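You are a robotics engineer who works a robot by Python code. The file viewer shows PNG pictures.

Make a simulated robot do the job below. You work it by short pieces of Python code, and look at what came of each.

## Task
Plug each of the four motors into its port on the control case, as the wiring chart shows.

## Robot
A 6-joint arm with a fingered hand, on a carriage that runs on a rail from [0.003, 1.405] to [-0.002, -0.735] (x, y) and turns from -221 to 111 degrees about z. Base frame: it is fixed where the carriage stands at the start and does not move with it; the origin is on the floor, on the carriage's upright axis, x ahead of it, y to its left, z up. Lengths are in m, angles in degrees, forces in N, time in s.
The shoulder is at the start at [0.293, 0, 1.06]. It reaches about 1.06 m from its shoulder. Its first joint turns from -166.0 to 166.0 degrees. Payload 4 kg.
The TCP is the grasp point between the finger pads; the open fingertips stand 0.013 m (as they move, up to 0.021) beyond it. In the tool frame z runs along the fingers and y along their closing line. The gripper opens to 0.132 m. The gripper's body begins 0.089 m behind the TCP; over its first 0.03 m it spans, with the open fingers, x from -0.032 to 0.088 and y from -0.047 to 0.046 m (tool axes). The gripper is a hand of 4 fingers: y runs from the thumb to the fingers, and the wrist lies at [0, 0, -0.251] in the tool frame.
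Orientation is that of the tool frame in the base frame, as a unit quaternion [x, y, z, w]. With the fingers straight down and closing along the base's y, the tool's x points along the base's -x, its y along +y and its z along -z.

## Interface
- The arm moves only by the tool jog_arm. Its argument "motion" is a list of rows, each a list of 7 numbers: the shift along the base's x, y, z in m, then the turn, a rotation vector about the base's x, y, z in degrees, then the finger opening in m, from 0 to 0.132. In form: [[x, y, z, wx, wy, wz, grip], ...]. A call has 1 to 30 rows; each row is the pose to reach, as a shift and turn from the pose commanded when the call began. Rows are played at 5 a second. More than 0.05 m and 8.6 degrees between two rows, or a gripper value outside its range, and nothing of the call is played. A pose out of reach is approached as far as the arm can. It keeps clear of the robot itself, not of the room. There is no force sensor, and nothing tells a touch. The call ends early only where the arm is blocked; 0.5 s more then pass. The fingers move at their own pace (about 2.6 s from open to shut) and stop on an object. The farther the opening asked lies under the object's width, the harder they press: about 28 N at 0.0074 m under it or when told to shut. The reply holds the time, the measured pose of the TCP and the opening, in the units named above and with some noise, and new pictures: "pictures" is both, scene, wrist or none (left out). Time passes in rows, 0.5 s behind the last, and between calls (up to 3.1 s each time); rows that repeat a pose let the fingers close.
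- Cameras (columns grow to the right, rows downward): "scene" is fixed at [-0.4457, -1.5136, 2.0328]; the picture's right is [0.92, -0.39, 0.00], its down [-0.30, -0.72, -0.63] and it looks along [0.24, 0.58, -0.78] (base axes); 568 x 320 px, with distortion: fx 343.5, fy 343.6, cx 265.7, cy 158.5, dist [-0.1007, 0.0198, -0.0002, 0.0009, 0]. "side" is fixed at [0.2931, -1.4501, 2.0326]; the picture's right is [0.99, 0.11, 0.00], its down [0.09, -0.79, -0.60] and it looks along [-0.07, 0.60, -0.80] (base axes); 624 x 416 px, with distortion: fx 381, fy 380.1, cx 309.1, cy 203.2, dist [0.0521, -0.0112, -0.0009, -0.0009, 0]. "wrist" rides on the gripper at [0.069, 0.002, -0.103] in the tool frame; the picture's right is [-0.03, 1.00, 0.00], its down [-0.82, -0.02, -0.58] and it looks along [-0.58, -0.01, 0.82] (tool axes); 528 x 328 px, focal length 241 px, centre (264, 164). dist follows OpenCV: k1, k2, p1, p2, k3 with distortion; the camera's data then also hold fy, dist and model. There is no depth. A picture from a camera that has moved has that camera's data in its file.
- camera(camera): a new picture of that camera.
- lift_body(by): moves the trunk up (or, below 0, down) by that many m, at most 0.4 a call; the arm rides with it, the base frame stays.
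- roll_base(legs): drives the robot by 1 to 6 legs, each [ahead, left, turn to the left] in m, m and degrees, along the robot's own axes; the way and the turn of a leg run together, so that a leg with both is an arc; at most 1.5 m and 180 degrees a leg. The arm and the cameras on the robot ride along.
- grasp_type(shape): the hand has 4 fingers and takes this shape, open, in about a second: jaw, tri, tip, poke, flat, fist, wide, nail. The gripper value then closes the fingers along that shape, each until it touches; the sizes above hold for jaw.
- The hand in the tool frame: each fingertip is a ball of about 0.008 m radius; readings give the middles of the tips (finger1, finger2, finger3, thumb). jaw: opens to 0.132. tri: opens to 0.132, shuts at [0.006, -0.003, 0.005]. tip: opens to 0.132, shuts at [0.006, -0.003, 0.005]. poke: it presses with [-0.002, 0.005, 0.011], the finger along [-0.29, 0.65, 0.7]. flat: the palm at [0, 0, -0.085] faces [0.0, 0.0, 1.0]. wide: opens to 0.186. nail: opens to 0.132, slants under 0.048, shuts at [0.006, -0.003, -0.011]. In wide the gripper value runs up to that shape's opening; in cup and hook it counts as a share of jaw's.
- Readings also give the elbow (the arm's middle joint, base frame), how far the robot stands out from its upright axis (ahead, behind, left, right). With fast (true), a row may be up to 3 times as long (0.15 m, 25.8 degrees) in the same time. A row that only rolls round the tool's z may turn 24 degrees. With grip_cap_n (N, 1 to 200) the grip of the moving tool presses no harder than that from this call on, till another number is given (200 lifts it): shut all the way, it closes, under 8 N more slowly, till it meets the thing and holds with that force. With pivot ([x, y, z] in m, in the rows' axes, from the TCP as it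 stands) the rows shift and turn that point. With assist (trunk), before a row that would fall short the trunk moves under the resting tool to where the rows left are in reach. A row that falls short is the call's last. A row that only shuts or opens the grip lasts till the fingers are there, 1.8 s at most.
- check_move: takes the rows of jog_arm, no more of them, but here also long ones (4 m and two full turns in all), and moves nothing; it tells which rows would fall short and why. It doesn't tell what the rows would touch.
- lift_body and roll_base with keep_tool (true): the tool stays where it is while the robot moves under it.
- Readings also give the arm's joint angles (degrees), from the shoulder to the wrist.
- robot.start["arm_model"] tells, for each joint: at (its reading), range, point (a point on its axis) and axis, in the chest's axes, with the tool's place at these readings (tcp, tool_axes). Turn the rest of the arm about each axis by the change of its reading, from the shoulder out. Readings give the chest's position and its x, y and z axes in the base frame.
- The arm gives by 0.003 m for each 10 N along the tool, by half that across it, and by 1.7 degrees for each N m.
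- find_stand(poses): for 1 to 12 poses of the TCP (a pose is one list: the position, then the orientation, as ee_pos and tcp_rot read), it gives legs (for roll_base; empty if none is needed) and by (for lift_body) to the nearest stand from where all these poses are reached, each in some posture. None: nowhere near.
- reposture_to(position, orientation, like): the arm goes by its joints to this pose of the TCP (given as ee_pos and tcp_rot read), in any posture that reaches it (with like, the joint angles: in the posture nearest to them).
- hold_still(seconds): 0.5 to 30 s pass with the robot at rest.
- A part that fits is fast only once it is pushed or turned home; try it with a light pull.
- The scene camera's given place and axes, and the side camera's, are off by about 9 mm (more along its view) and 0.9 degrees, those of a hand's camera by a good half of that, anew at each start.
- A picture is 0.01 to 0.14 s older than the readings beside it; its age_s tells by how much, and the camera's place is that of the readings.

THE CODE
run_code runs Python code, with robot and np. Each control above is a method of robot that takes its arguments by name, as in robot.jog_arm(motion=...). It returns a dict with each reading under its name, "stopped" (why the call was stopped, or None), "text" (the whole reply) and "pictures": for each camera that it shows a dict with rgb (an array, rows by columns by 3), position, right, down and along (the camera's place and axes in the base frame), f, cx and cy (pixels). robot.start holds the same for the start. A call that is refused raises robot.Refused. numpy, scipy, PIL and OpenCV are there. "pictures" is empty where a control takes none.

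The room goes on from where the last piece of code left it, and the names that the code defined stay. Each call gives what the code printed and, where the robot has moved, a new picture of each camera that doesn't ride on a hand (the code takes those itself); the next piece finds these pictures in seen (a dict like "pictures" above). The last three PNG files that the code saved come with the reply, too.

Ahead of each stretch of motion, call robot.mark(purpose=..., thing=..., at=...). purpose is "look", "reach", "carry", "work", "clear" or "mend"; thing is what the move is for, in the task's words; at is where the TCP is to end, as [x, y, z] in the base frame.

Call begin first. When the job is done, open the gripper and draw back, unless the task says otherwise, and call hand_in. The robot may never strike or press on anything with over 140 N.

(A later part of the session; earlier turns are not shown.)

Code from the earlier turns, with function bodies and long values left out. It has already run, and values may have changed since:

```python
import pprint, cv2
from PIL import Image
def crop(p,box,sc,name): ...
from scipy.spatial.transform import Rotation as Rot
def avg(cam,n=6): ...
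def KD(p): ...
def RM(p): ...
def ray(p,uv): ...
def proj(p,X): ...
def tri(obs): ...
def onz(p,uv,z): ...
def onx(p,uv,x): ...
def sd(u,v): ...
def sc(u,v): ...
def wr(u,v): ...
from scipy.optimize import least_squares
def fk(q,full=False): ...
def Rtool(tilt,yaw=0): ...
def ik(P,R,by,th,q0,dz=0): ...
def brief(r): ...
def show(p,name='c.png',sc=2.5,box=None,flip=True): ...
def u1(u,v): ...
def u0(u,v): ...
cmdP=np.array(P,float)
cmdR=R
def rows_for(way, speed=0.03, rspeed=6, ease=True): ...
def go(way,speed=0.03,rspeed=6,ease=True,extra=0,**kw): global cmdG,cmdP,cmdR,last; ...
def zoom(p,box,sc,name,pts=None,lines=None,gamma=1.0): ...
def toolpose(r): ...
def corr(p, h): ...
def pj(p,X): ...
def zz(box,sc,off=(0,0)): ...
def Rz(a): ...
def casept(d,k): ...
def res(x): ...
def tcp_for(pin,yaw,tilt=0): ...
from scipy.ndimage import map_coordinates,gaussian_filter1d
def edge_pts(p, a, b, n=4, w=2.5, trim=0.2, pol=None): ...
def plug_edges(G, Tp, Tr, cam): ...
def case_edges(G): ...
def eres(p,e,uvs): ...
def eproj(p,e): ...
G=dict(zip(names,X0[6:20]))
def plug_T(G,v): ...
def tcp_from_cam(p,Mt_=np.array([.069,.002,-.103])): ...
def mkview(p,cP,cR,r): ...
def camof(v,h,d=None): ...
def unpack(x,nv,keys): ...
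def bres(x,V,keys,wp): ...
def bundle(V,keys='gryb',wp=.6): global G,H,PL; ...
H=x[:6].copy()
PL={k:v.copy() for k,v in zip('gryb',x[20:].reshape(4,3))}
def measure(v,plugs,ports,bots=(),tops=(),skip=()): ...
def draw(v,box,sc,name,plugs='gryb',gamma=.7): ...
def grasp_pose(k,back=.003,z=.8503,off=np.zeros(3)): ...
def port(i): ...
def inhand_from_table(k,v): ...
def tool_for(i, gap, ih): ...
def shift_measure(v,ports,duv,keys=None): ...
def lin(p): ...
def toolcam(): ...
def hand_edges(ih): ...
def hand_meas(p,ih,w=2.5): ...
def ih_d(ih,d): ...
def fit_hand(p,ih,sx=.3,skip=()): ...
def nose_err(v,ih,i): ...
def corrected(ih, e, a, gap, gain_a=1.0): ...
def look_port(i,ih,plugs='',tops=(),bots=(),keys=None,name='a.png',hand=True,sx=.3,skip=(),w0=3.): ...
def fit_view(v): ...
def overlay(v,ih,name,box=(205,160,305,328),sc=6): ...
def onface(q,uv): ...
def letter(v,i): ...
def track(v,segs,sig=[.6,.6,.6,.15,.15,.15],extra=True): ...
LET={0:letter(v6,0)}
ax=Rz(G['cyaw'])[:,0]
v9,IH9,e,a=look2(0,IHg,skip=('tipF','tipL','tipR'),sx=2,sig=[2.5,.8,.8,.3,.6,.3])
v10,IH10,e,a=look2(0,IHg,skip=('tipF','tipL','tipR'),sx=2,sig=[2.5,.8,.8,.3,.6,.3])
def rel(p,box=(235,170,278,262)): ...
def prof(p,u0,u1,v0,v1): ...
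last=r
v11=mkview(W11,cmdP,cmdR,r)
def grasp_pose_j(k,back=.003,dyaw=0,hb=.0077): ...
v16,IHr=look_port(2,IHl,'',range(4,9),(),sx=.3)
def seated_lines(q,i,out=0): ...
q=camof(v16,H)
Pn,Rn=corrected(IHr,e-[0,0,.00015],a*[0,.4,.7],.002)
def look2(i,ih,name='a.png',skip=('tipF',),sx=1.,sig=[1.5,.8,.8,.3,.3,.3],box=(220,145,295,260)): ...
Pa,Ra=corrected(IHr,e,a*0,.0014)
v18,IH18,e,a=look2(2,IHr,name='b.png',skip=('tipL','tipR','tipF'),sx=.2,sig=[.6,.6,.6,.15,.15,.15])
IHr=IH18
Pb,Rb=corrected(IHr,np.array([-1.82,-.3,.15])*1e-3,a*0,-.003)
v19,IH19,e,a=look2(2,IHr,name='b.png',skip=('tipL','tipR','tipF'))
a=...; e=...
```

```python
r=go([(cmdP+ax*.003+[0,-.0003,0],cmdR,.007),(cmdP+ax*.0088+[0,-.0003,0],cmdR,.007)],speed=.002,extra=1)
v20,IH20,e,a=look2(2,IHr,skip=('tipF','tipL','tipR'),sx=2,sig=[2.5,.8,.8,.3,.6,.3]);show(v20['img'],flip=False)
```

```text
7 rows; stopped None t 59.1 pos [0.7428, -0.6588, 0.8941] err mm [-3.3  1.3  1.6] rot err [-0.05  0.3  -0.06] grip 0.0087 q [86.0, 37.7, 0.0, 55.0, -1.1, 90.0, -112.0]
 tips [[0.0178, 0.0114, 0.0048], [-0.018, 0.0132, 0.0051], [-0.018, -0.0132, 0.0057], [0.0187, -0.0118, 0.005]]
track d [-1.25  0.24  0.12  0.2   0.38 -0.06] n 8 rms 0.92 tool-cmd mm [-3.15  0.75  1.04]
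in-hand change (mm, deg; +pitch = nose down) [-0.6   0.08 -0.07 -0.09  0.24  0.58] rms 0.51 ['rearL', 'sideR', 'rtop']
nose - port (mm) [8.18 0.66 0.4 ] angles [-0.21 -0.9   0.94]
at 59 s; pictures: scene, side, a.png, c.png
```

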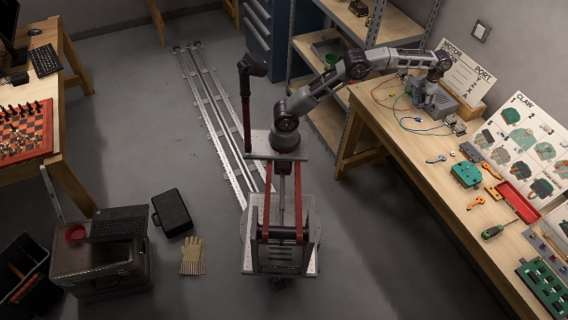

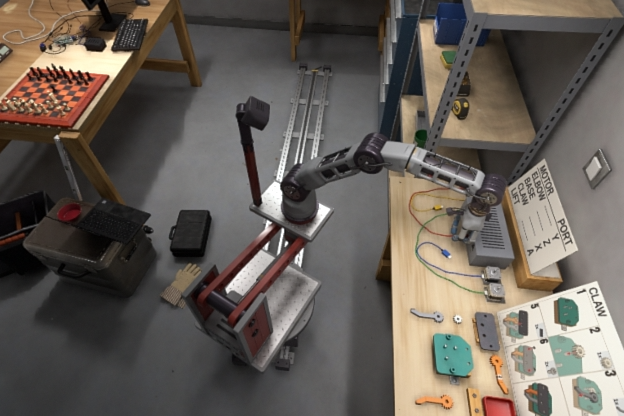

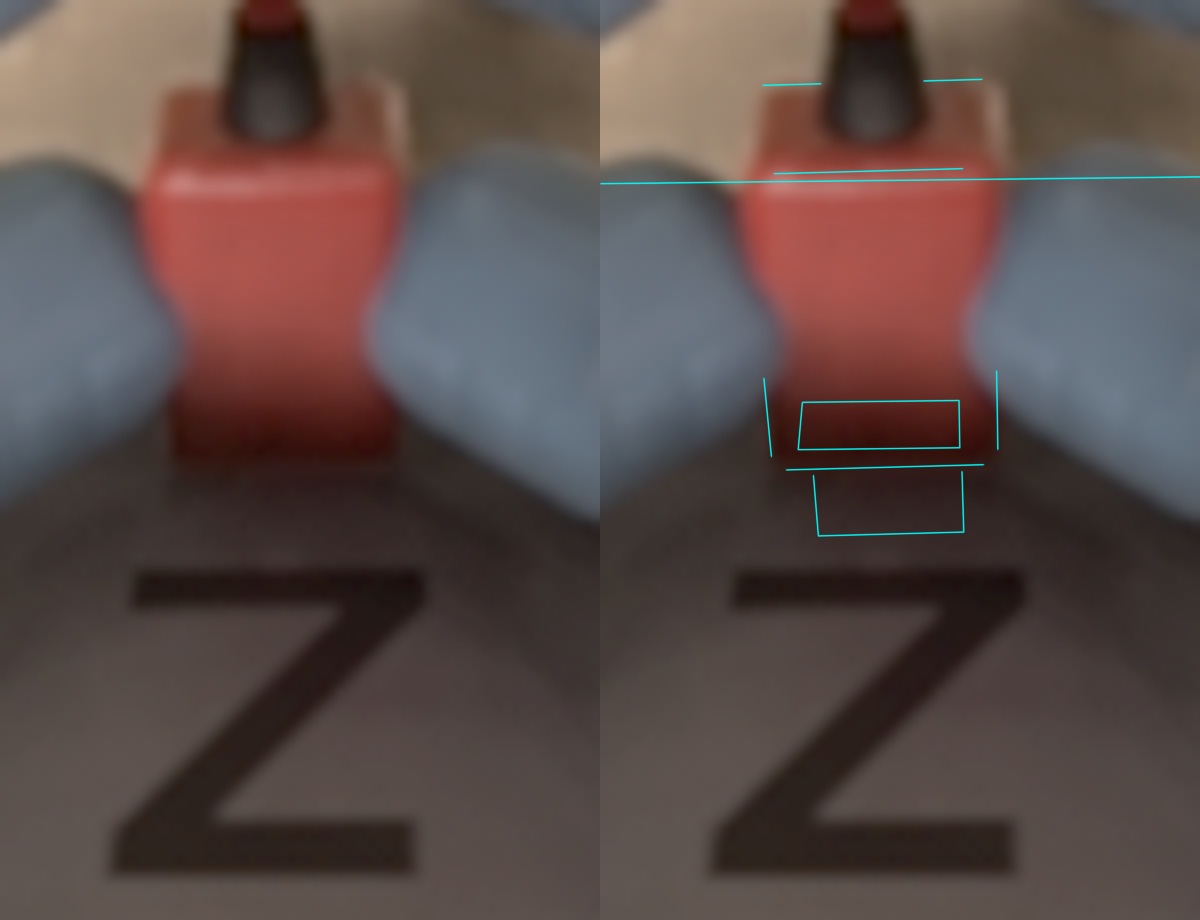

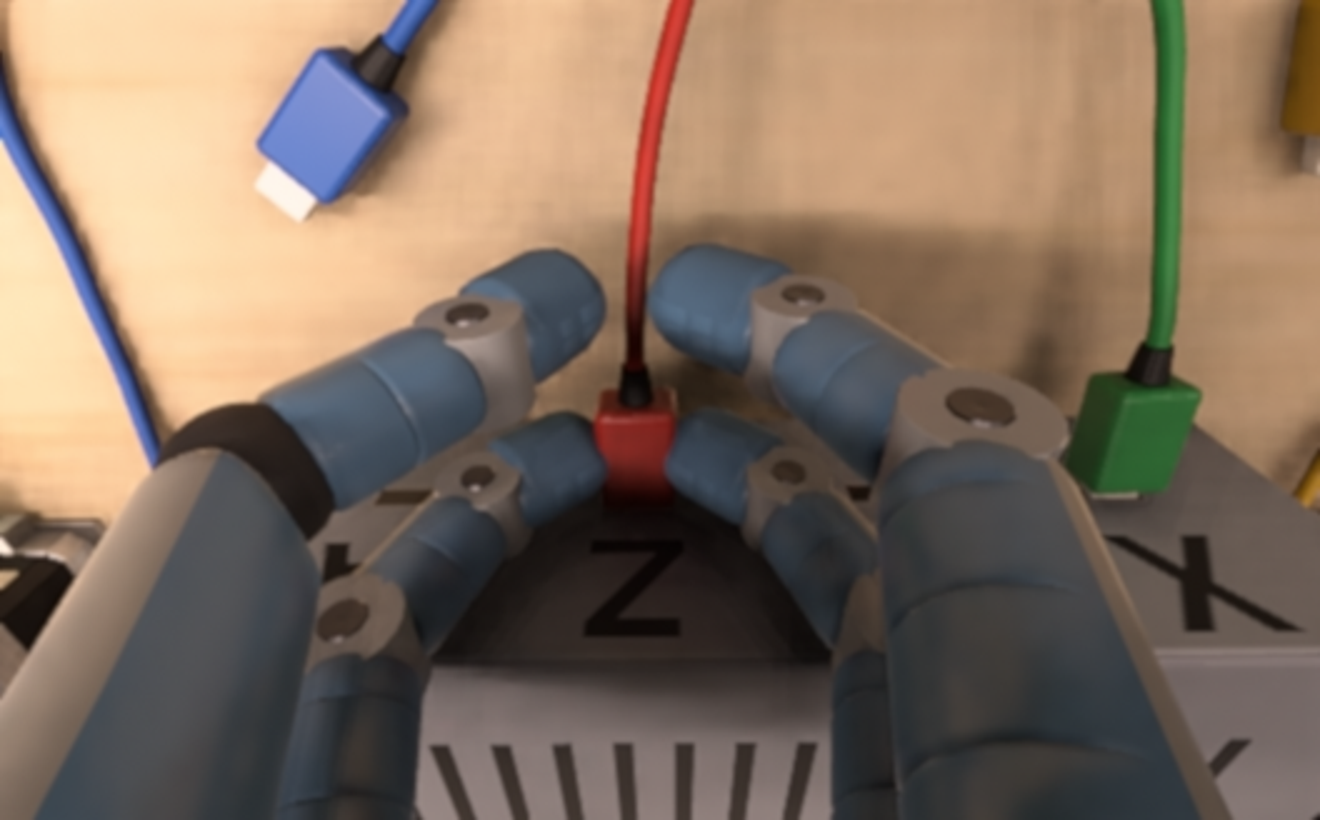

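```python
def fit_free(views,c0,R0,sig=[3,1,1,2,4,3],w0=3,bad=(),name=None,box=None,sc=8):
    d=np.zeros(6);T=lambda d:(c0+R0@d[:3]*1e-3,R0@Rot.from_rotvec(np.radians(d[3:])).as_matrix())
    for it in range(4):
        ob=[]
        for j,v in enumerate(views):
            q=camof(v,H)
            for key,e in plug_edges(G,*T(d),q['position']).items():
                if not e[4] or key[0]=='t' or key in bad or (j,key) in bad: continue
                a,b=eproj(q,e)
                if np.linalg.norm(a-b)<6: continue
                u=edge_pts(v['img'],a,b,4,w=w0 if it<2 else 2,trim=.08)
                if key[1]==1 and key[2]==-1: u=[x for x in u if np.linalg.norm(x-(a+b)/2)>.25*np.linalg.norm(a-b)]
                if u: ob.append((q,key,u))
        def f(d): return np.concatenate([eres(q,plug_edges(G,*T(d),q['position'])[key],u)/.4 for q,key,u in ob]+[d/sig])
        r=least_squares(f,d,loss='cauchy');d=r.x
    print('free fit d',np.round(d,2),'n',len(r.fun),'med',round(float(np.median(np.abs(r.fun))),2))
    if name:
        ims=[]
        for v in views:
            q=camof(v,H);cu=pj(q,T(d)[0])[0].astype(int);bx=(cu[0]-32,cu[1]-42,cu[0]+32,cu[1]+42)
            ims.append(zoom(v['img'],bx,sc,None,lines=[eproj(q,e) for k,e in plug_edges(G,*T(d),q['position']).items() if e[4] and k[0]=='b'],gamma=.65))
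        Image.fromarray(np.hstack(ims)).save(name)
    return T(d),d
def seat(i): Rc=Rz(G['cyaw']);return port(i)-Rc[:,0]*G['L']/2*1e-3,Rc
_=fit_free([v11],*seat(0),sig=[3,.5,.3,1,1,1],name='a.png')
c0,R0=seat(0);c0=c0+[-.0035,0,-.003];R0=R0@Rot.from_euler('y',-8,degrees=True).as_matrix()
Tg,d=fit_free([v16,v20],c0,R0,name='b.png');print(Tg[0]-seat(0)[0],np.degrees(Rot.from_matrix(seat(0)[1].T@Tg[1]).as_rotvec()))
def ontable(v,uv,h=None):
    q=camof(v,H);d=RM(q).T@np.array([(uv[0]-q['cx'])/q['f'],(uv[1]-q['cy'])/q['f'],1]);z=(G['zt']+(G['H'] if h is None else h))*1e-3
    return q['position']+d*(z-q['position'][2])/d[2]
cb=ontable(v20,(322/2.5,122/2.5));tb=ontable(v20,(280/2.5,203/2.5),8.3);print(cb,tb)
yb=np.degrees(np.arctan2(*(tb-cb)[1::-1]));PL['b']=np.array([cb[0]*1e3,cb[1]*1e3,yb])
for v in(v16,v19,v20):
    Tb,d=fit_free([v],*plug_T(G,PL['b']),sig=[4,4,.05,.1,.1,8],w0=4,name='c.png');print(Tb[0],np.degrees(np.arctan2(Tb[1][1,0],Tb[1][0,0])))
```

```text
free fit d [-0.37 -0.52 -0.02 -0.14 -0.02  1.43] n 28 med 0.42
free fit d [ 1.12 -0.29  0.85 -0.05  1.23  1.58] n 41 med 0.33
[-0.0025 -0.0003 -0.002 ] [-0.1568 -6.7647  1.5707]
[ 0.6983 -0.7187  0.8626] [ 0.7142 -0.7343  0.859 ]
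free fit d [ 1.83  0.05  0.    0.    0.   -2.11] n 25 med 0.32
[ 0.6997 -0.7199  0.8567] -46.67699356044216
free fit d [ 1.94  0.55  0.    0.01  0.   -2.79] n 25 med 0.24
[ 0.7001 -0.7197  0.8567] -47.361712112914375
free fit d [ 1.56  0.65  0.    0.01  0.   -3.12] n 28 med 0.16
[ 0.6999 -0.7193  0.8567] -47.68665489044035
at 59 s; pictures: a.png, b.png, c.png
```

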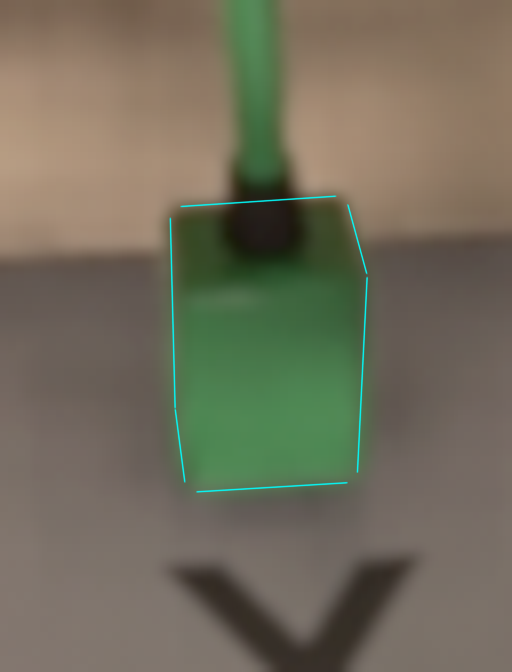

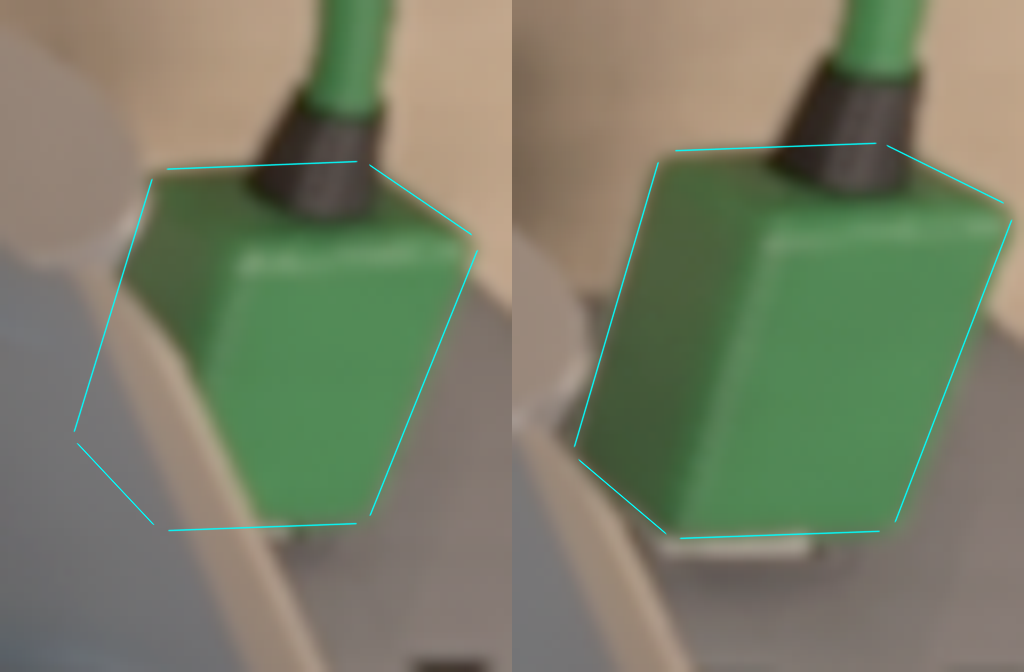

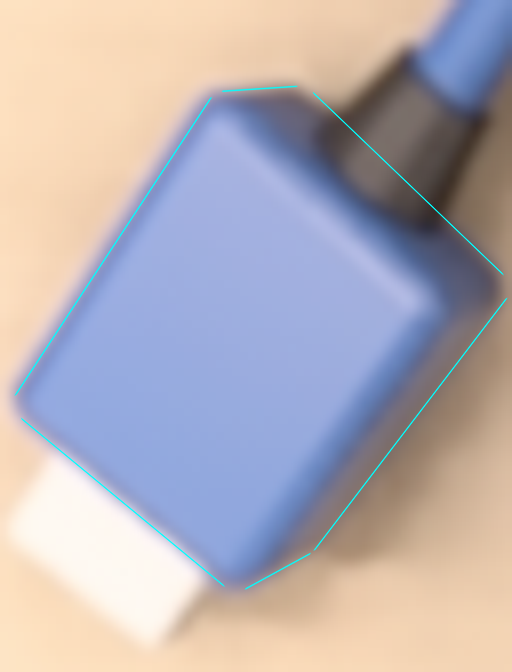

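```python
def relv(v,i):
    # plug highlight row minus the port's row: depth in the picture
    q=camof(v,H);a=v['img']['rgb'][:,243:266].astype(float).mean(1)[:,1];k0=int(HL-5);k=k0+np.argmax(a[k0:k0+10]-.5*(a[k0-2:k0+8]+a[k0+2:k0+12]))
    y=a[k-1:k+2];return round(float(k+.5*(y[0]-y[2])/(y[0]-2*y[1]+y[2])),2),round(float(pj(q,port(i))[0,1]),2)
HL=168
r=go([(cmdP+ax*.0015,cmdR,.007)],speed=.001,extra=1)
v21,IH21,e,a=look2(2,IHr,name='b.png',skip=('tipF','tipL','tipR'),sx=2,sig=[3.5,.8,.8,.3,.6,.3])
off=(camof(v21,H)['tP']-cmdP)@ax;print(off)
r=go([(cmdP+ax*(off+.0004-.0008),cmdR,.007)],speed=.002)
v22,IH22,e,a=look2(2,IHr,skip=('tipF','tipL','tipR'),sx=2,sig=[2.5,.8,.8,.3,.6,.3])
for v in(v19,v20,v21,v22): print(relv(v,2))
```

```text
3 rows; stopped None t 59.8 pos [0.7418, -0.6598, 0.8935] err mm [-5.8  0.3  1. ] rot err [-0.16  0.3   0.06] grip 0.0087 q [86.0, 37.9, 0.0, 54.5, -1.2, 90.4, -112.0]
 tips [[0.0178, 0.0114, 0.0048], [-0.018, 0.0132, 0.0051], [-0.018, -0.0132, 0.0057], [0.0187, -0.0118, 0.005]]
track d [-0.98  0.16  0.09  0.03 -0.   -0.1 ] n 8 rms 0.98 tool-cmd mm [-3.84  0.58  1.27]
in-hand change (mm, deg; +pitch = nose down) [-0.72  0.41 -0.06 -0.03  0.81  0.15] rms 0.23 ['rearL', 'sideR', 'rearR', 'rtop']
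nose - port (mm) [8.94 0.6  0.68] angles [-0.37 -0.69  0.5 ]
-0.0038405320166860573
3 rows; stopped None t 60.6 pos [0.7421, -0.6594, 0.8938] err mm [-1.3  0.7  1.3] rot err [-0.04 -0.04 -0.06] grip 0.0085 q [86.0, 37.6, 0.0, 55.2, -1.1, 89.9, -112.1]
 tips [[0.0178, 0.0114, 0.0048], [-0.0188, 0.0128, 0.0049], [-0.018, -0.0132, 0.0057], [0.0187, -0.0118, 0.005]]
track d [ 0.17 -0.05  0.27  0.04 -0.09 -0.05] n 8 rms 1.04 tool-cmd mm [-0.5   0.64  1.31]
in-hand change (mm, deg; +pitch = nose down) [-0.19 -0.    0.   -0.    0.9  -0.01] rms 0.14 ['rearL', 'rearR', 'rtop']
nose - port (mm) [8.62 0.27 0.96] angles [-0.3  -0.86  0.42]
(167.92, 206.48)
(167.77, 197.58)
(167.47, 195.93)
(168.38, 196.84)
at 61 s; pictures: scene, side, b.png, a.png
```

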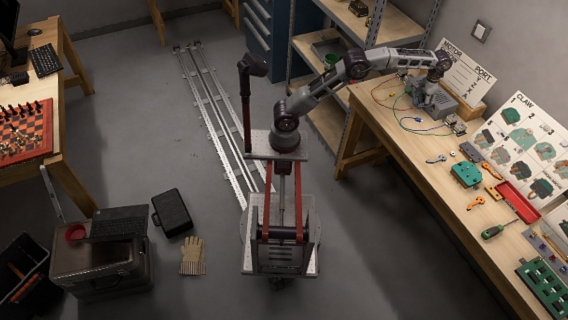

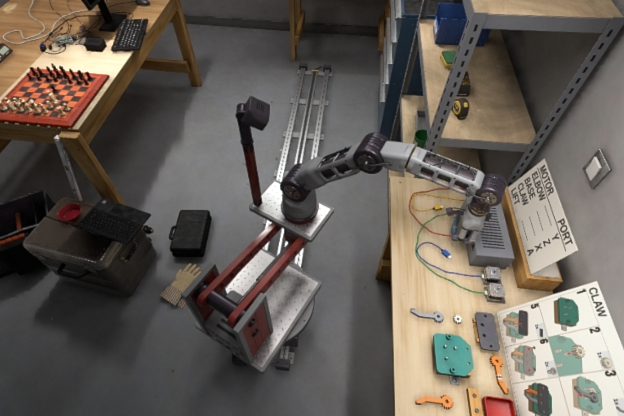

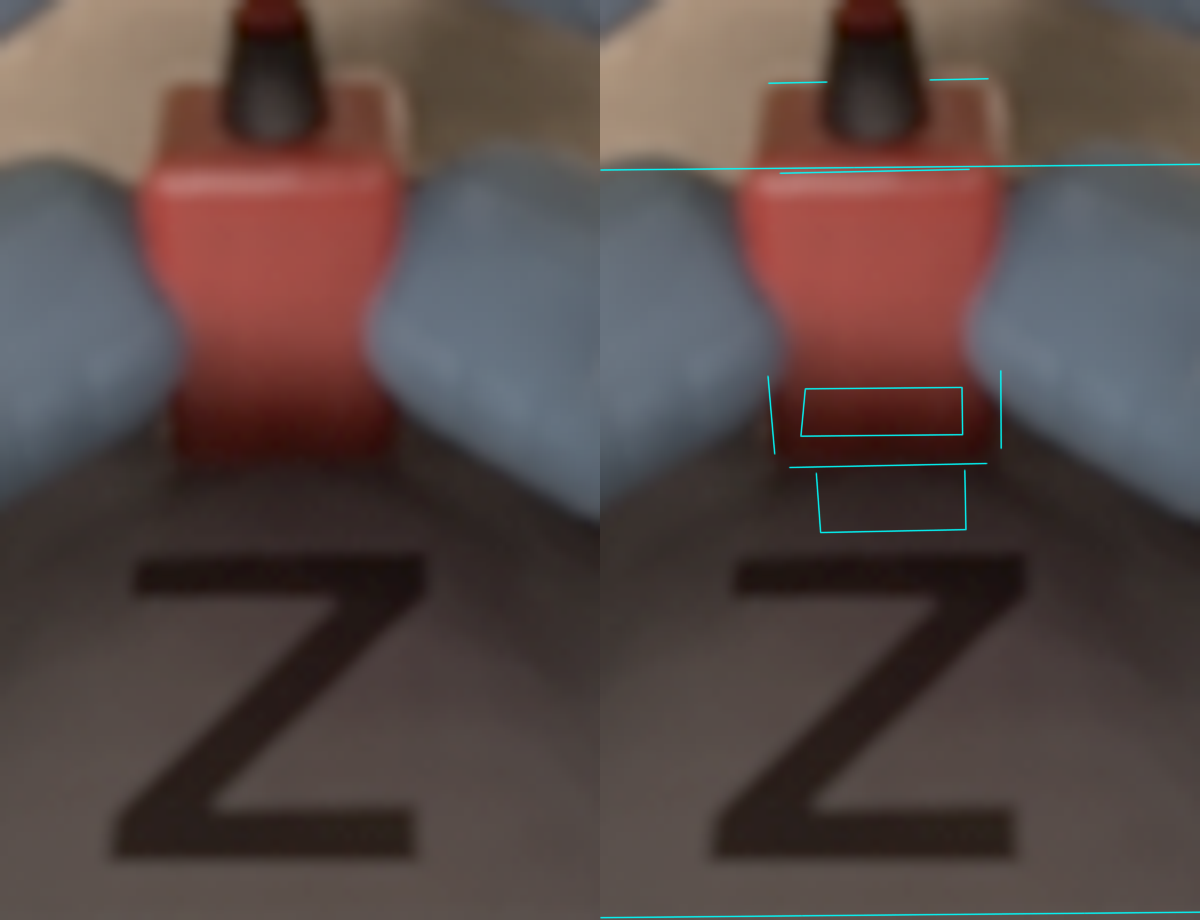

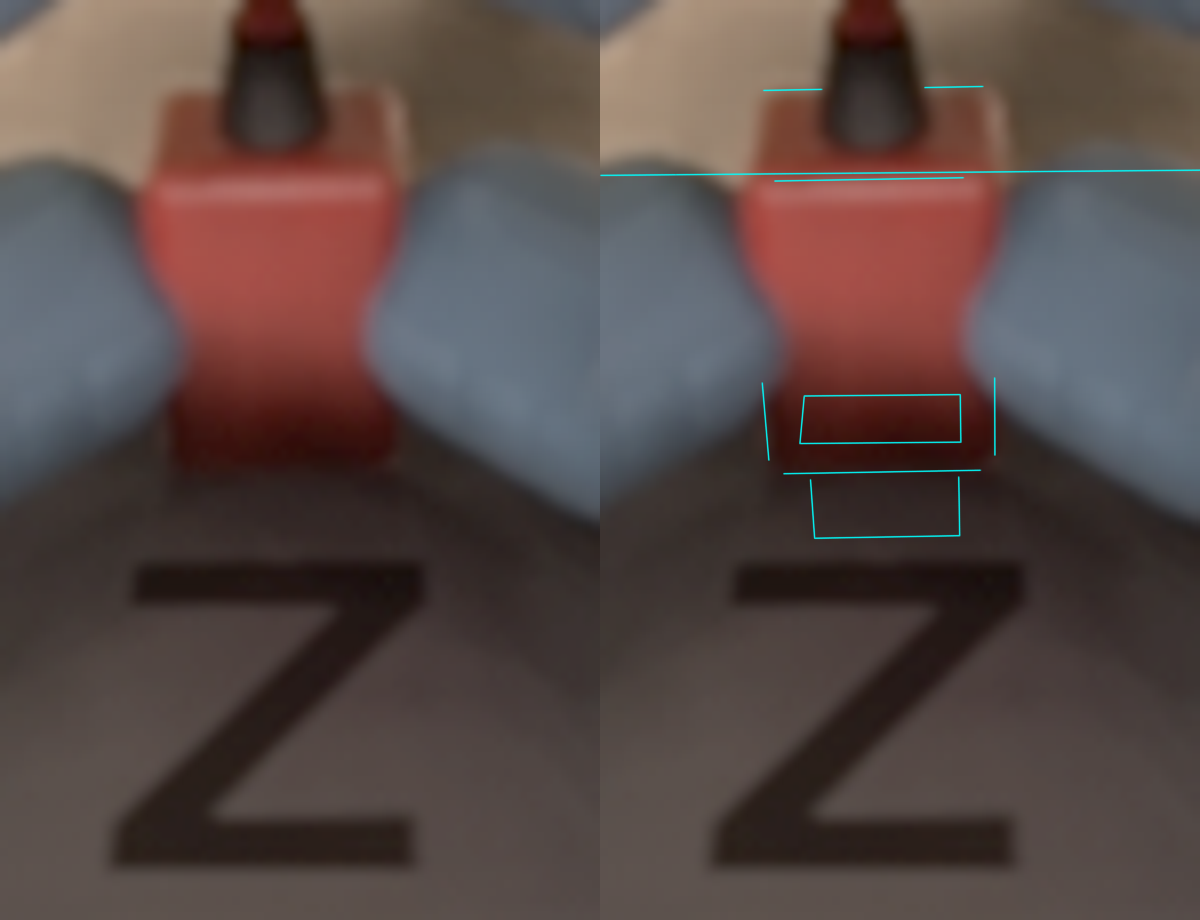

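```python
r=go([(cmdP+ax*.0058,cmdR,.007)],speed=.002,extra=1)
v23,IH23,e,a=look2(2,IHr,name='b.png',skip=('tipF','tipL','tipR'),sx=2,sig=[4.5,.8,.8,.3,.6,.3])
for v in(v20,v21,v22,v23): x_=relv(v,2);print(x_,round(x_[1]-x_[0],2))
```

```text
5 rows; stopped None t 61.9 pos [0.7434, -0.6592, 0.8937] err mm [-5.8  0.9  1.2] rot err [0.07 0.42 0.05] grip 0.0085 q [86.0, 38.3, 0.0, 54.0, -1.2, 90.8, -112.0]
 tips [[0.0178, 0.0114, 0.0048], [-0.0188, 0.0128, 0.0049], [-0.018, -0.0132, 0.0057], [0.0187, -0.0118, 0.005]]
track d [-2.02  0.29  0.69 -0.04  0.3   0.14] n 8 rms 0.77 tool-cmd mm [-5.47  0.34  1.91]
in-hand change (mm, deg; +pitch = nose down) [-1.24 -0.05 -0.12 -0.    0.86  0.04] rms 0.24 ['rearL', 'sideR', 'rearR', 'rtop']
nose - port (mm) [8.29 0.05 0.92] angles [-0.34 -0.19  0.69]
(167.77, 197.58) 29.81
(167.47, 195.93) 28.46
(168.38, 196.84) 28.46
(166.59, 195.7) 29.11
at 62 s; pictures: scene, side, b.png
```

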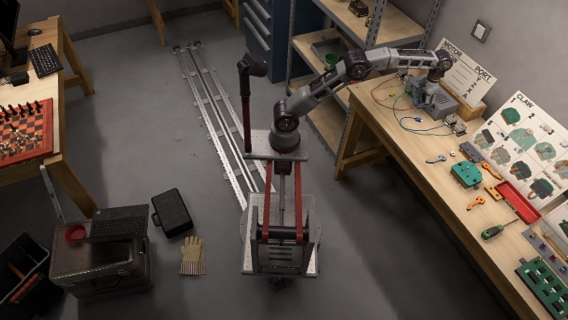

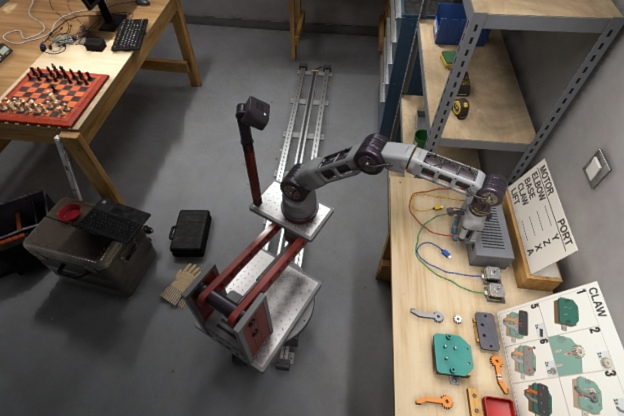

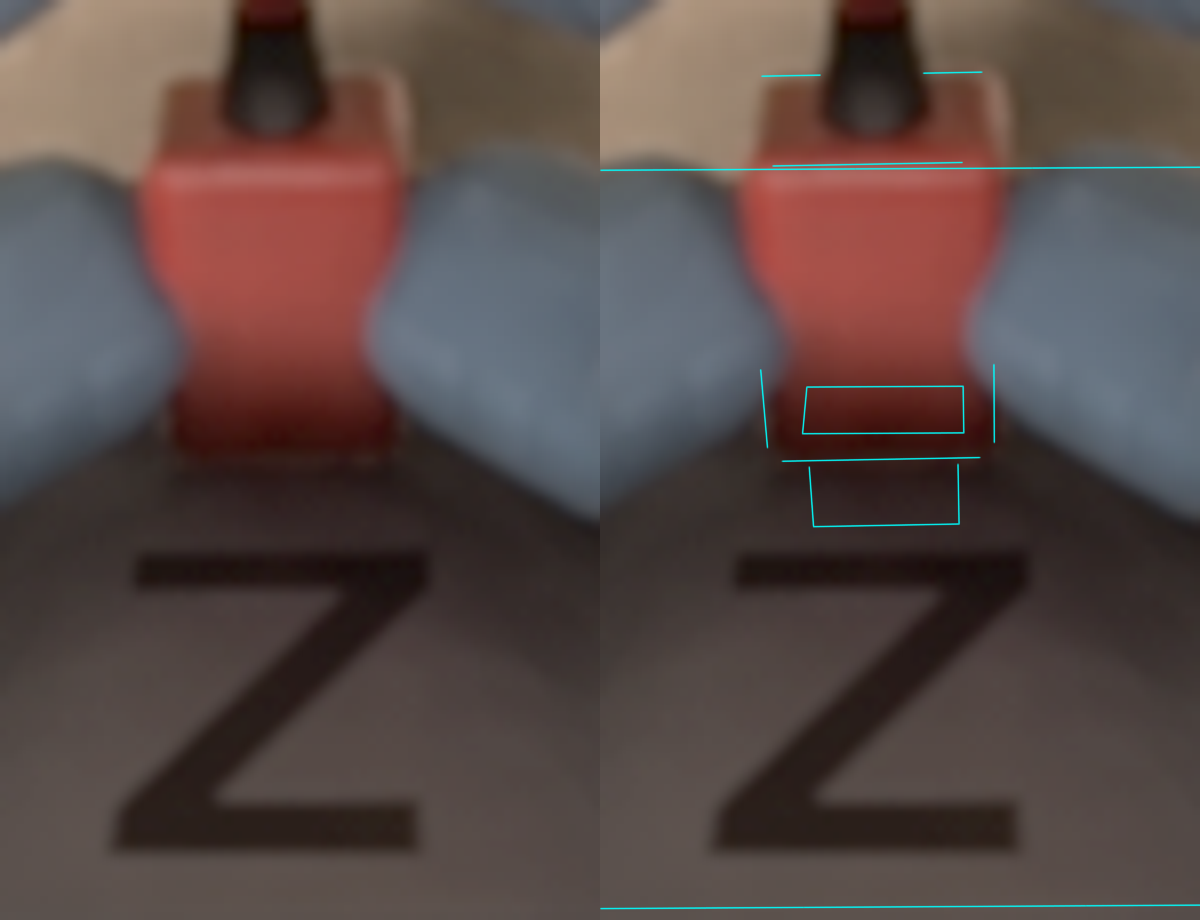

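```python
def ecc(pa,pb,box):
    def pr(p):
        a=p['rgb'].astype(np.float32).mean(2);a=np.log(a+8);return cv2.GaussianBlur(a,(0,0),.8)
    A=pr(pa);B=pr(pb);x0,y0,x1,y1=box;Wm=np.array([[1,0,x0],[0,1,y0]],np.float32)
    T=A[y0:y1,x0:x1];res_=cv2.matchTemplate(B[max(y0-14,0):y1+14,x0-6:x1+6],T,cv2.TM_CCOEFF_NORMED);_,_,_,loc=cv2.minMaxLoc(res_)
    yy,xx=np.mgrid[y0:y1,x0:x1]
    def f(d):
        b=map_coordinates(B,[yy+d[1],xx+d[0]],order=3);M=np.c_[b.ravel(),np.ones(b.size),(xx-xx.mean()).ravel(),(yy-yy.mean()).ravel()]
        return M@np.linalg.lstsq(M,T.ravel(),rcond=None)[0]-T.ravel()
    return np.round(least_squares(f,[loc[0]-6+.01,loc[1]+max(y0-14,0)-y0+.01],diff_step=None,x_scale=1,jac=lambda d:np.stack([(f(d+e_)-f(d-e_))/.1 for e_ in np.eye(2)*.05],1)).x,2)
r=go([(cmdP-ax*.0064,cmdR,.007)],speed=.002,extra=0)
v24,IH24,e,a=look2(2,IHr,skip=('tipF','tipL','tipR'),sx=2,sig=[2.5,.8,.8,.3,.6,.3])
for v in(v20,v21,v22,v23,v24):
    print('plug',ecc(v21['img'],v['img'],(242,148,266,172)),'letter',ecc(v21['img'],v['img'],(231,209,278,256)),'vents',ecc(v21['img'],v['img'],(200,292,300,314)),'blue',ecc(v21['img'],v['img'],(98,16,168,92)),'finger',ecc(v21['img'],v['img'],(260,98,300,140)),relv(v,2))
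```

```text
4 rows; stopped None t 62.9 pos [0.7417, -0.6591, 0.8925] err mm [-1.1  1.  -0. ] rot err [-0.16 -0.04 -0.06] grip 0.0086 q [86.1, 37.5, 0.0, 55.3, -1.0, 89.7, -112.1]
 tips [[0.0178, 0.0114, 0.0048], [-0.0188, 0.0128, 0.0049], [-0.018, -0.0132, 0.0057], [0.0187, -0.0118, 0.005]]
track d [ 0.25  0.04  0.64  0.15  0.02 -0.02] n 8 rms 1.04 tool-cmd mm [-0.29  0.46  1.37]
in-hand change (mm, deg; +pitch = nose down) [ 0.05 -0.    0.    0.   -0.18 -0.03] rms 0.05 ['rearL', 'rtop']
nose - port (mm) [8.45 0.14 1.37] angles [-0.23 -1.87  0.44]
plug [0.03 0.1 ] letter [-0.16  1.64] vents [-0.09  1.59] blue [-0.44  1.17] finger [-0.03 -0.12] (167.77, 197.58)
plug [ 0. -0.] letter [ 0. -0.] vents [ 0. -0.] blue [-0.  0.] finger [0. 0.] (167.47, 195.93)
plug [-0.04  0.95] letter [-0.16  1.02] vents [-0.15  0.49] blue [0.01 1.23] finger [ 0.04 -0.11] (168.38, 196.84)
plug [ 0.03 -0.86] letter [ 0.23 -0.81] vents [ 0.11 -0.5 ] blue [ 0.29 -0.99] finger [-0.03  0.09] (166.59, 195.7)
plug [0.3 1.3] letter [0.19 1.5 ] vents [0.2  0.86] blue [0.26 1.49] finger [ 0.14 -0.12] (169.01, 197.34)
at 63 s; pictures: scene, side, a.png
```

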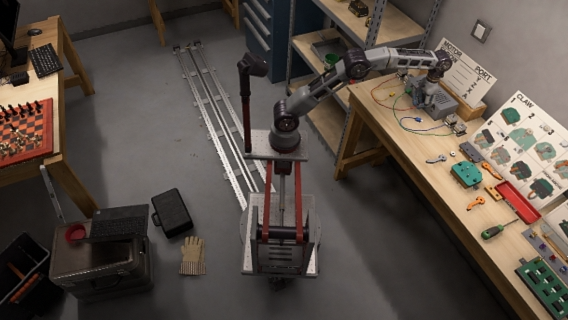

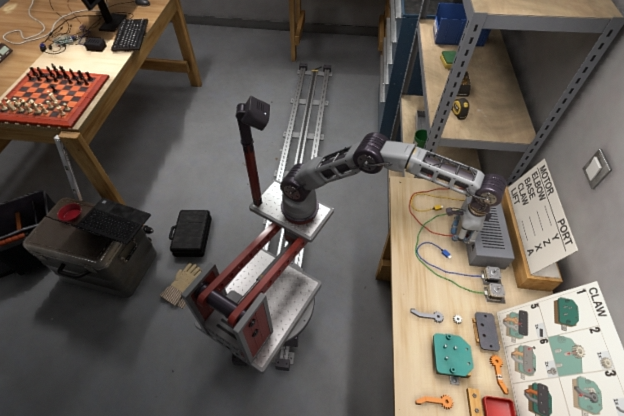

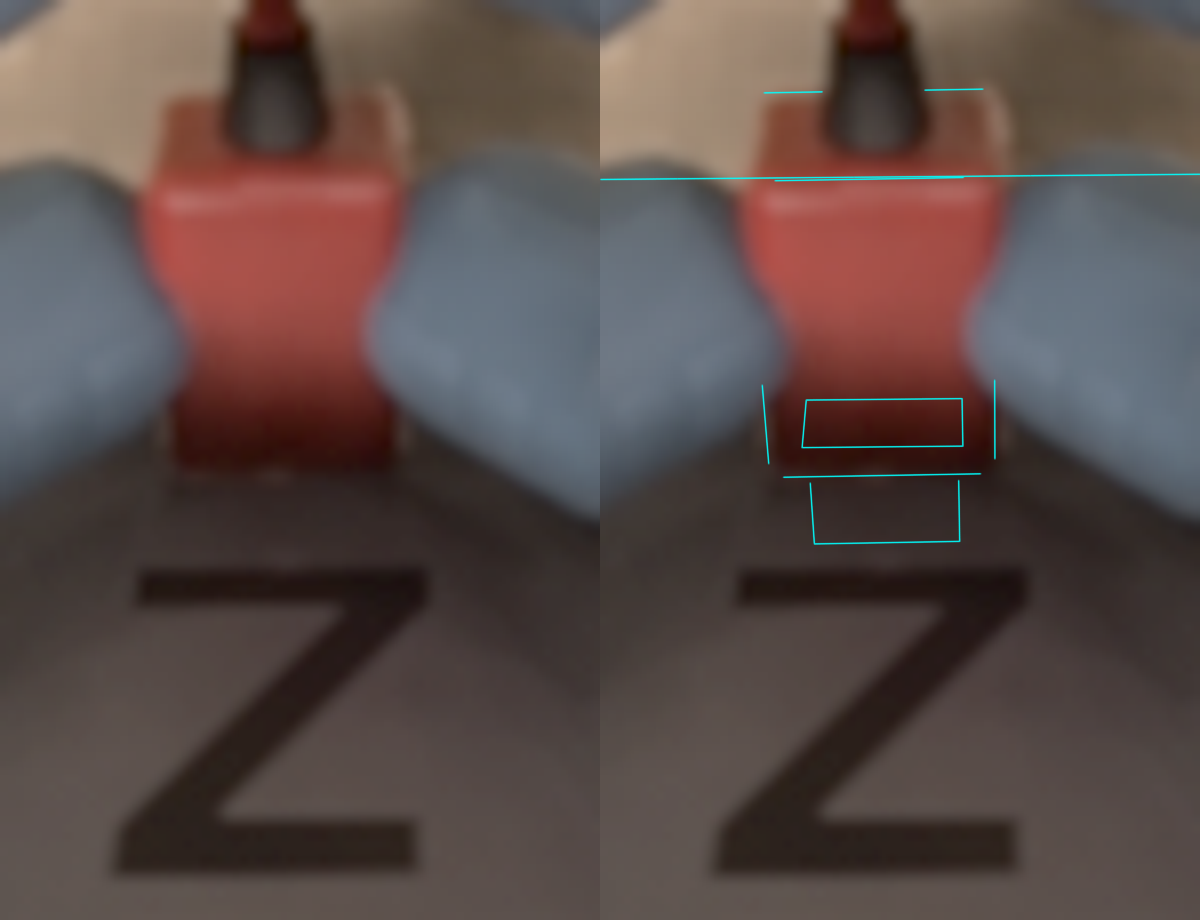

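```python
r=go([(cmdP-ax*.0012,cmdR,.007)],speed=.001,extra=1)
v25,IH25,e,a=look2(2,IHr,skip=('tipF','tipL','tipR'),sx=2,sig=[2.5,.8,.8,.3,.6,.3])
for v in(v18,v19,v24,v25):
    print('plug',ecc(v21['img'],v['img'],(242,148,266,172)),'letter',ecc(v21['img'],v['img'],(231,209,278,256)),'vents',ecc(v21['img'],v['img'],(200,292,300,314)),'blue',ecc(v21['img'],v['img'],(98,16,168,92)),'finger',ecc(v21['img'],v['img'],(260,98,300,140)),relv(v,2))
print('green then: plug',ecc(v9['img'],v10['img'],(240,166,266,195)),'letter',ecc(v9['img'],v10['img'],(226,236,282,294)))
```

```text
3 rows; stopped None t 63.6 pos [0.7413, -0.6592, 0.8926] err mm [-0.3  0.9  0.1] rot err [-0.04 -0.15 -0.06] grip 0.0086 q [86.1, 37.3, 0.0, 55.6, -1.0, 89.5, -112.2]
 tips [[0.0178, 0.0114, 0.0048], [-0.0188, 0.0128, 0.0049], [-0.018, -0.0132, 0.0057], [0.0187, -0.0118, 0.005]]
track d [ 0.67 -0.3   1.13  0.02  0.05 -0.09] n 8 rms 0.97 tool-cmd mm [0.54 0.39 1.43]
in-hand change (mm, deg; +pitch = nose down) [ 0.   -0.11  0.06 -0.12  2.22  0.83] rms 0.47 ['rearL', 'sideR', 'rearR', 'rtop']
nose - port (mm) [8.03 0.22 0.59] angles [-0.44  0.52  1.23]
plug [0.32 0.93] letter [ 1.12 16.51] vents [ 1.21 12.71] blue [ 4.8  24.01] finger [ 0.55 -0.44] (168.52, 211.21)
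plug [0.24 0.29] letter [-0.45 11.53] vents [-0.38  9.17] blue [ 1.85 16.41] finger [ 0.42 -0.26] (167.92, 206.48)
plug [0.3 1.3] letter [0.19 1.5 ] vents [0.2  0.86] blue [0.26 1.49] finger [ 0.14 -0.12] (169.01, 197.34)
plug [0.34 1.64] letter [0.38 1.92] vents [0.37 0.99] blue [0.45 2.18] finger [ 0.2  -0.22] (169.48, 197.76)
green then: plug [0.06 0.77] letter [0.02 0.36]
at 64 s; pictures: scene, side, a.png
```

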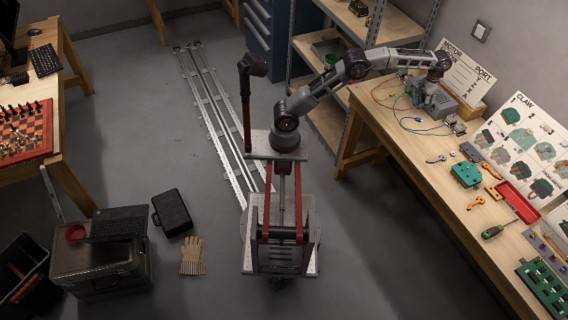

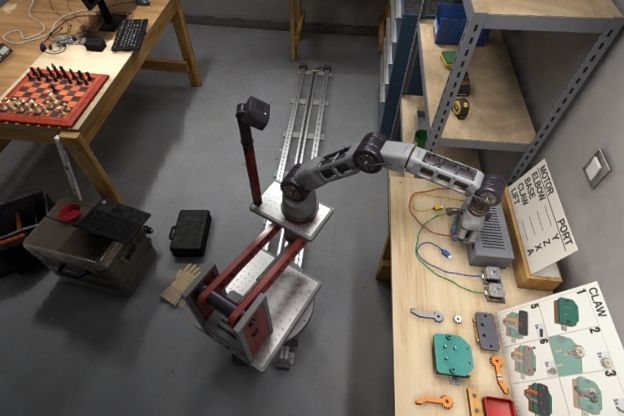

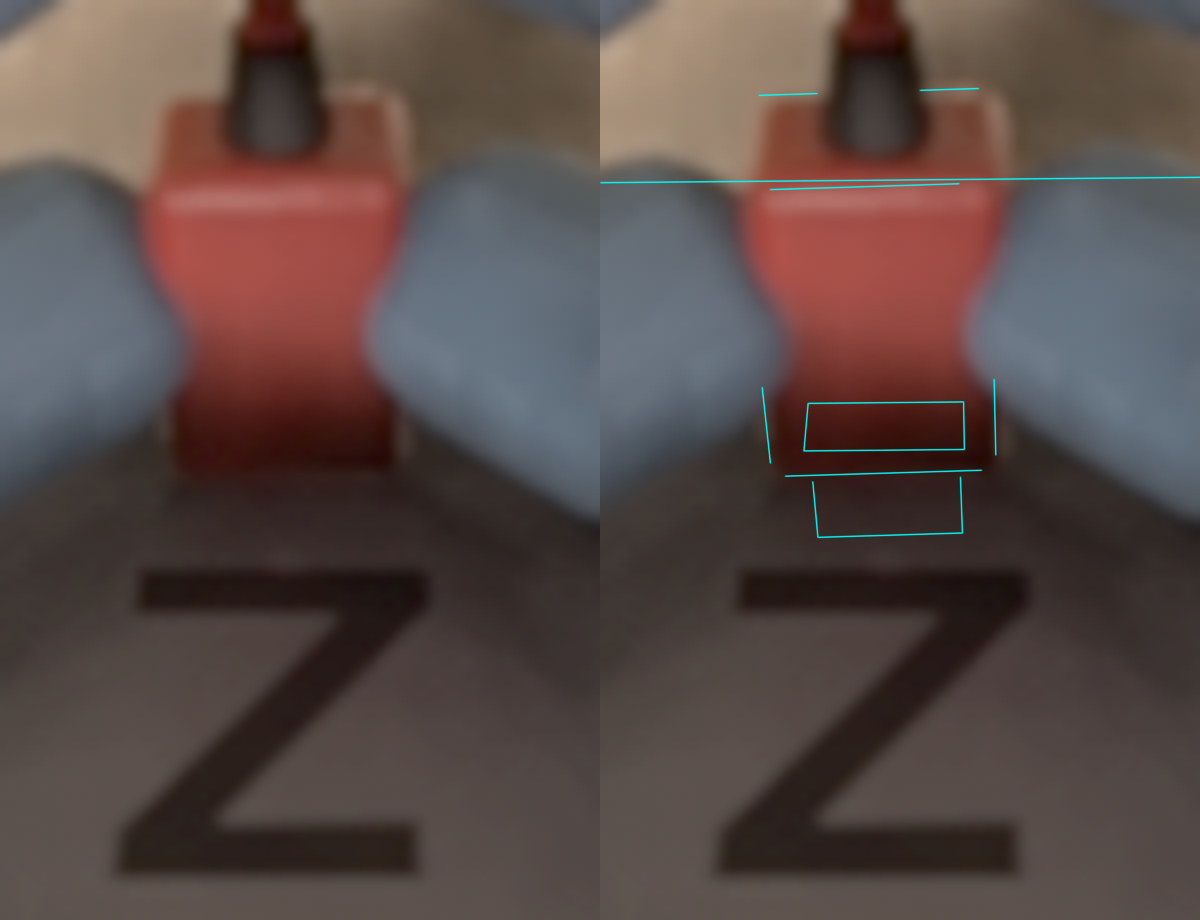

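```python
robot.mark(purpose='clear',thing='plug of the BASE motor (red)',at=[.738,-.655,.915])
p0=cmdP+ax*.0008
r=go([(p0,cmdR,.026),(p0+[-.002,0,.014],cmdR,.026),(p0+[-.004,.012,.024],Rtool(-1,-.4),.026)],speed=.012)
pin=Tg[0]-Tg[1][:,0]*.0032+[0,0,.0015];Rg_=Rtool(5,0.3);Pg_=pin-Rg_.apply([-.018,0,.005])-[0,.0004,.0008];print(Pg_)
robot.mark(purpose='mend',thing='plug of the CLAW motor (green), loose in port X',at=[float(a) for a in Pg_])
r=go([(Pg_+[0,-.02,.028],Rg_,.026),(Pg_+[0,0,.020],Rg_,.026)],speed=.025,extra=1)
W26=avg('wrist',12);v26=mkview(W26,cmdP,cmdR,last);track(v26,LET[0],extra=False)
Tg2,d=fit_free([v26],*Tg,sig=[1,1,.6,1,2,3],name='b.png');print(Tg2[0]-seat(0)[0])
q=camof(v26,H);print('in tool',q['tR'].T@(Tg2[0]-q['tP']))
show(W26,flip=False)
```

```text
6 rows; stopped None t 65.7 pos [0.7382, -0.6484, 0.9173] err mm [-0.2 -0.3  0.8] rot err [-0.    0.26 -0.06] grip 0.0263 q [85.4, 35.1, 0.0, 55.8, -0.4, 90.2, -110.7]
 tips [[0.0185, 0.0213, 0.0051], [-0.0178, 0.0202, 0.0051], [-0.0177, -0.0207, 0.0051], [0.0181, -0.0213, 0.005]]
[ 0.74   -0.5508  0.8849]
6 rows; stopped None t 67.1 pos [0.7388, -0.5498, 0.9062] err mm [-1.2  1.   1.3] rot err [-0.36 -0.04  0.14] grip 0.0263 q [77.6, 25.9, 0.0, 73.0, 0.9, 76.2, -103.9]
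 tips [[0.0185, 0.0213, 0.0051], [-0.0178, 0.0202, 0.0051], [-0.0182, -0.0201, 0.0053], [0.0181, -0.0213, 0.005]]
track d [-0.77 -0.11  0.94 -0.12  0.05  0.04] n 12 rms 0.89 tool-cmd mm [-1.65  0.18  1.99]
free fit d [-0.61 -0.97 -0.12  0.18  0.16  1.58] n 27 med 0.51
[-0.0031 -0.0013 -0.0022]
in tool [-0.0203 -0.0006  0.0278]
at 67 s; pictures: scene, side, b.png, c.png
```

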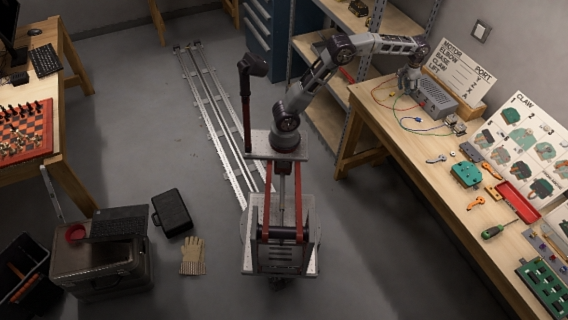

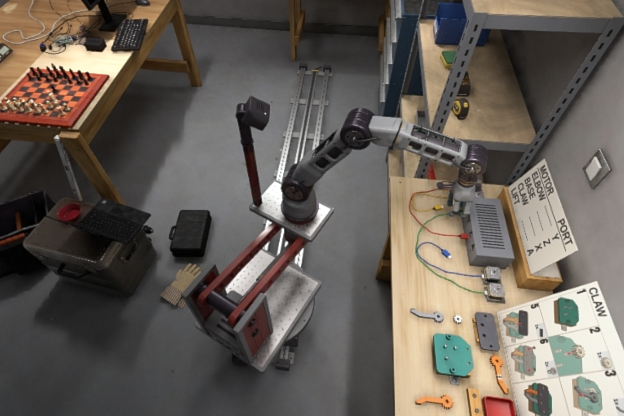

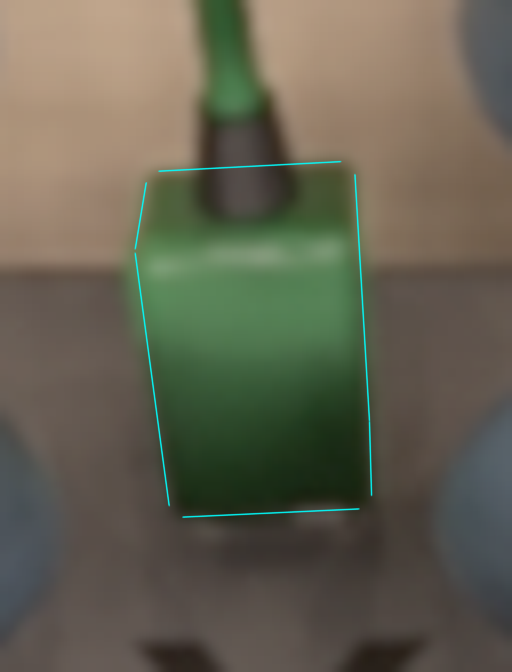

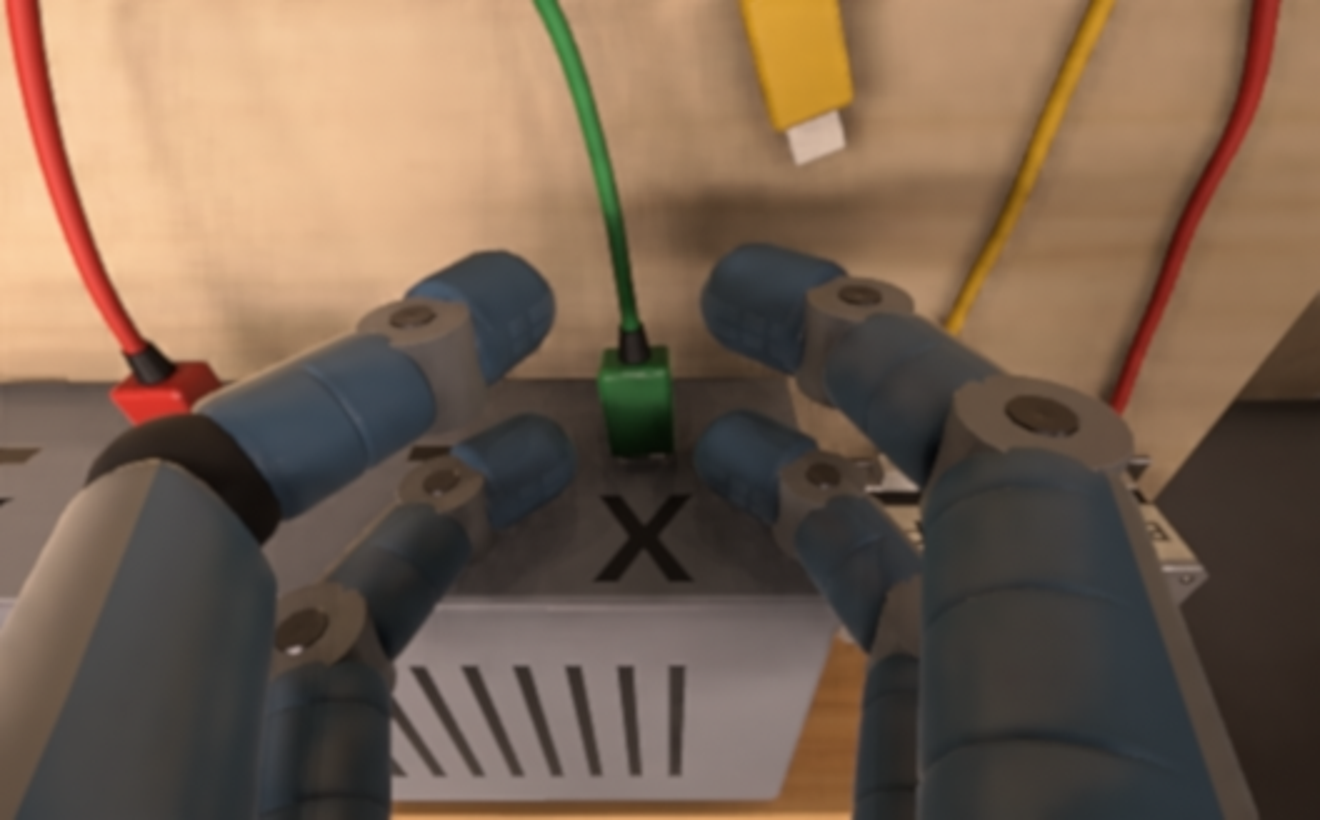

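```python
Rg_=Rtool(5,1.5);pin=Tg2[0]-Tg2[1][:,0]*.0032+[0,0,.0018];Pg_=pin-Rg_.apply([-.018,0,.005])-[-.0004,.0003,.0010];print(Pg_)
r=go([(Pg_+[0,0,.008],Rg_,.026),(Pg_,Rg_,.026)],speed=.007,extra=0)
r=go([(Pg_,Rg_,.021)],ease=False) if False else r
rows=[[0,0,0,0,0,0,g_] for g_ in(.021,.017,.013,.010,.007,.007)]
r=robot.jog_arm(motion=rows);last=r;cmdG=.007;brief(r);print(r['fingertips'])
W27=avg('wrist',12);v27=mkview(W27,cmdP,cmdR,last);track(v27,LET[0],extra=False)
q=camof(v27,H);IH=(q['tR'].T@(Tg2[0]-q['tP']),q['tR'].T@Tg2[1]);print(IH[0])
IHg=fit_hand(W27,IH,sx=.5,skip=('tipF','tipL','tipR'));e,a=nose_err(v27,IHg,0);overlay(v27,IHg,'a.png',(220,145,295,260),8);show(W27,flip=False)
```

```text
[ 0.7398 -0.5522  0.8848]
4 rows; stopped None t 68.3 pos [0.7387, -0.5522, 0.8863] err mm [-1.1 -0.   1.5] rot err [-0.29 -0.05 -0.02] grip 0.0263 q [77.8, 26.3, 0.0, 75.4, 1.1, 73.4, -105.2]
 tips [[0.0185, 0.0213, 0.0051], [-0.0178, 0.0202, 0.0051], [-0.0182, -0.0201, 0.0053], [0.0181, -0.0213, 0.005]]
{'stopped': None, 'time_s': 70.8, 'ee_pos': [0.7386, -0.5519, 0.8864], 'tcp_rot': [-0.013, 0.999, -0.002, 0.043], 'grip_width': 0.0115, 'joint angles': [77.8, 26.3, 0.0, 75.4, 1.1, 73.5, -105.2]}
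[[0.0186, 0.005, 0.0023], [-0.018, 0.0144, 0.0042], [-0.0176, -0.0133, 0.0038], [0.018, -0.0091, 0.0037]]
track d [ 0.7  -0.19  0.25 -0.04 -0.01 -0.  ] n 12 rms 0.47 tool-cmd mm [0.37 0.06 1.16]
[-0.0203  0.0003  0.0068]
in-hand change (mm, deg; +pitch = nose down) [ 0.31  0.02  1.2  -0.09  4.17  0.46] rms 0.65 ['rearL', 'rearR', 'rtop']
nose - port (mm) [ 5.99  0.09 -0.05] angles [-0.31 -2.44  3.62]
at 71 s; pictures: scene, side, a.png, c.png
```

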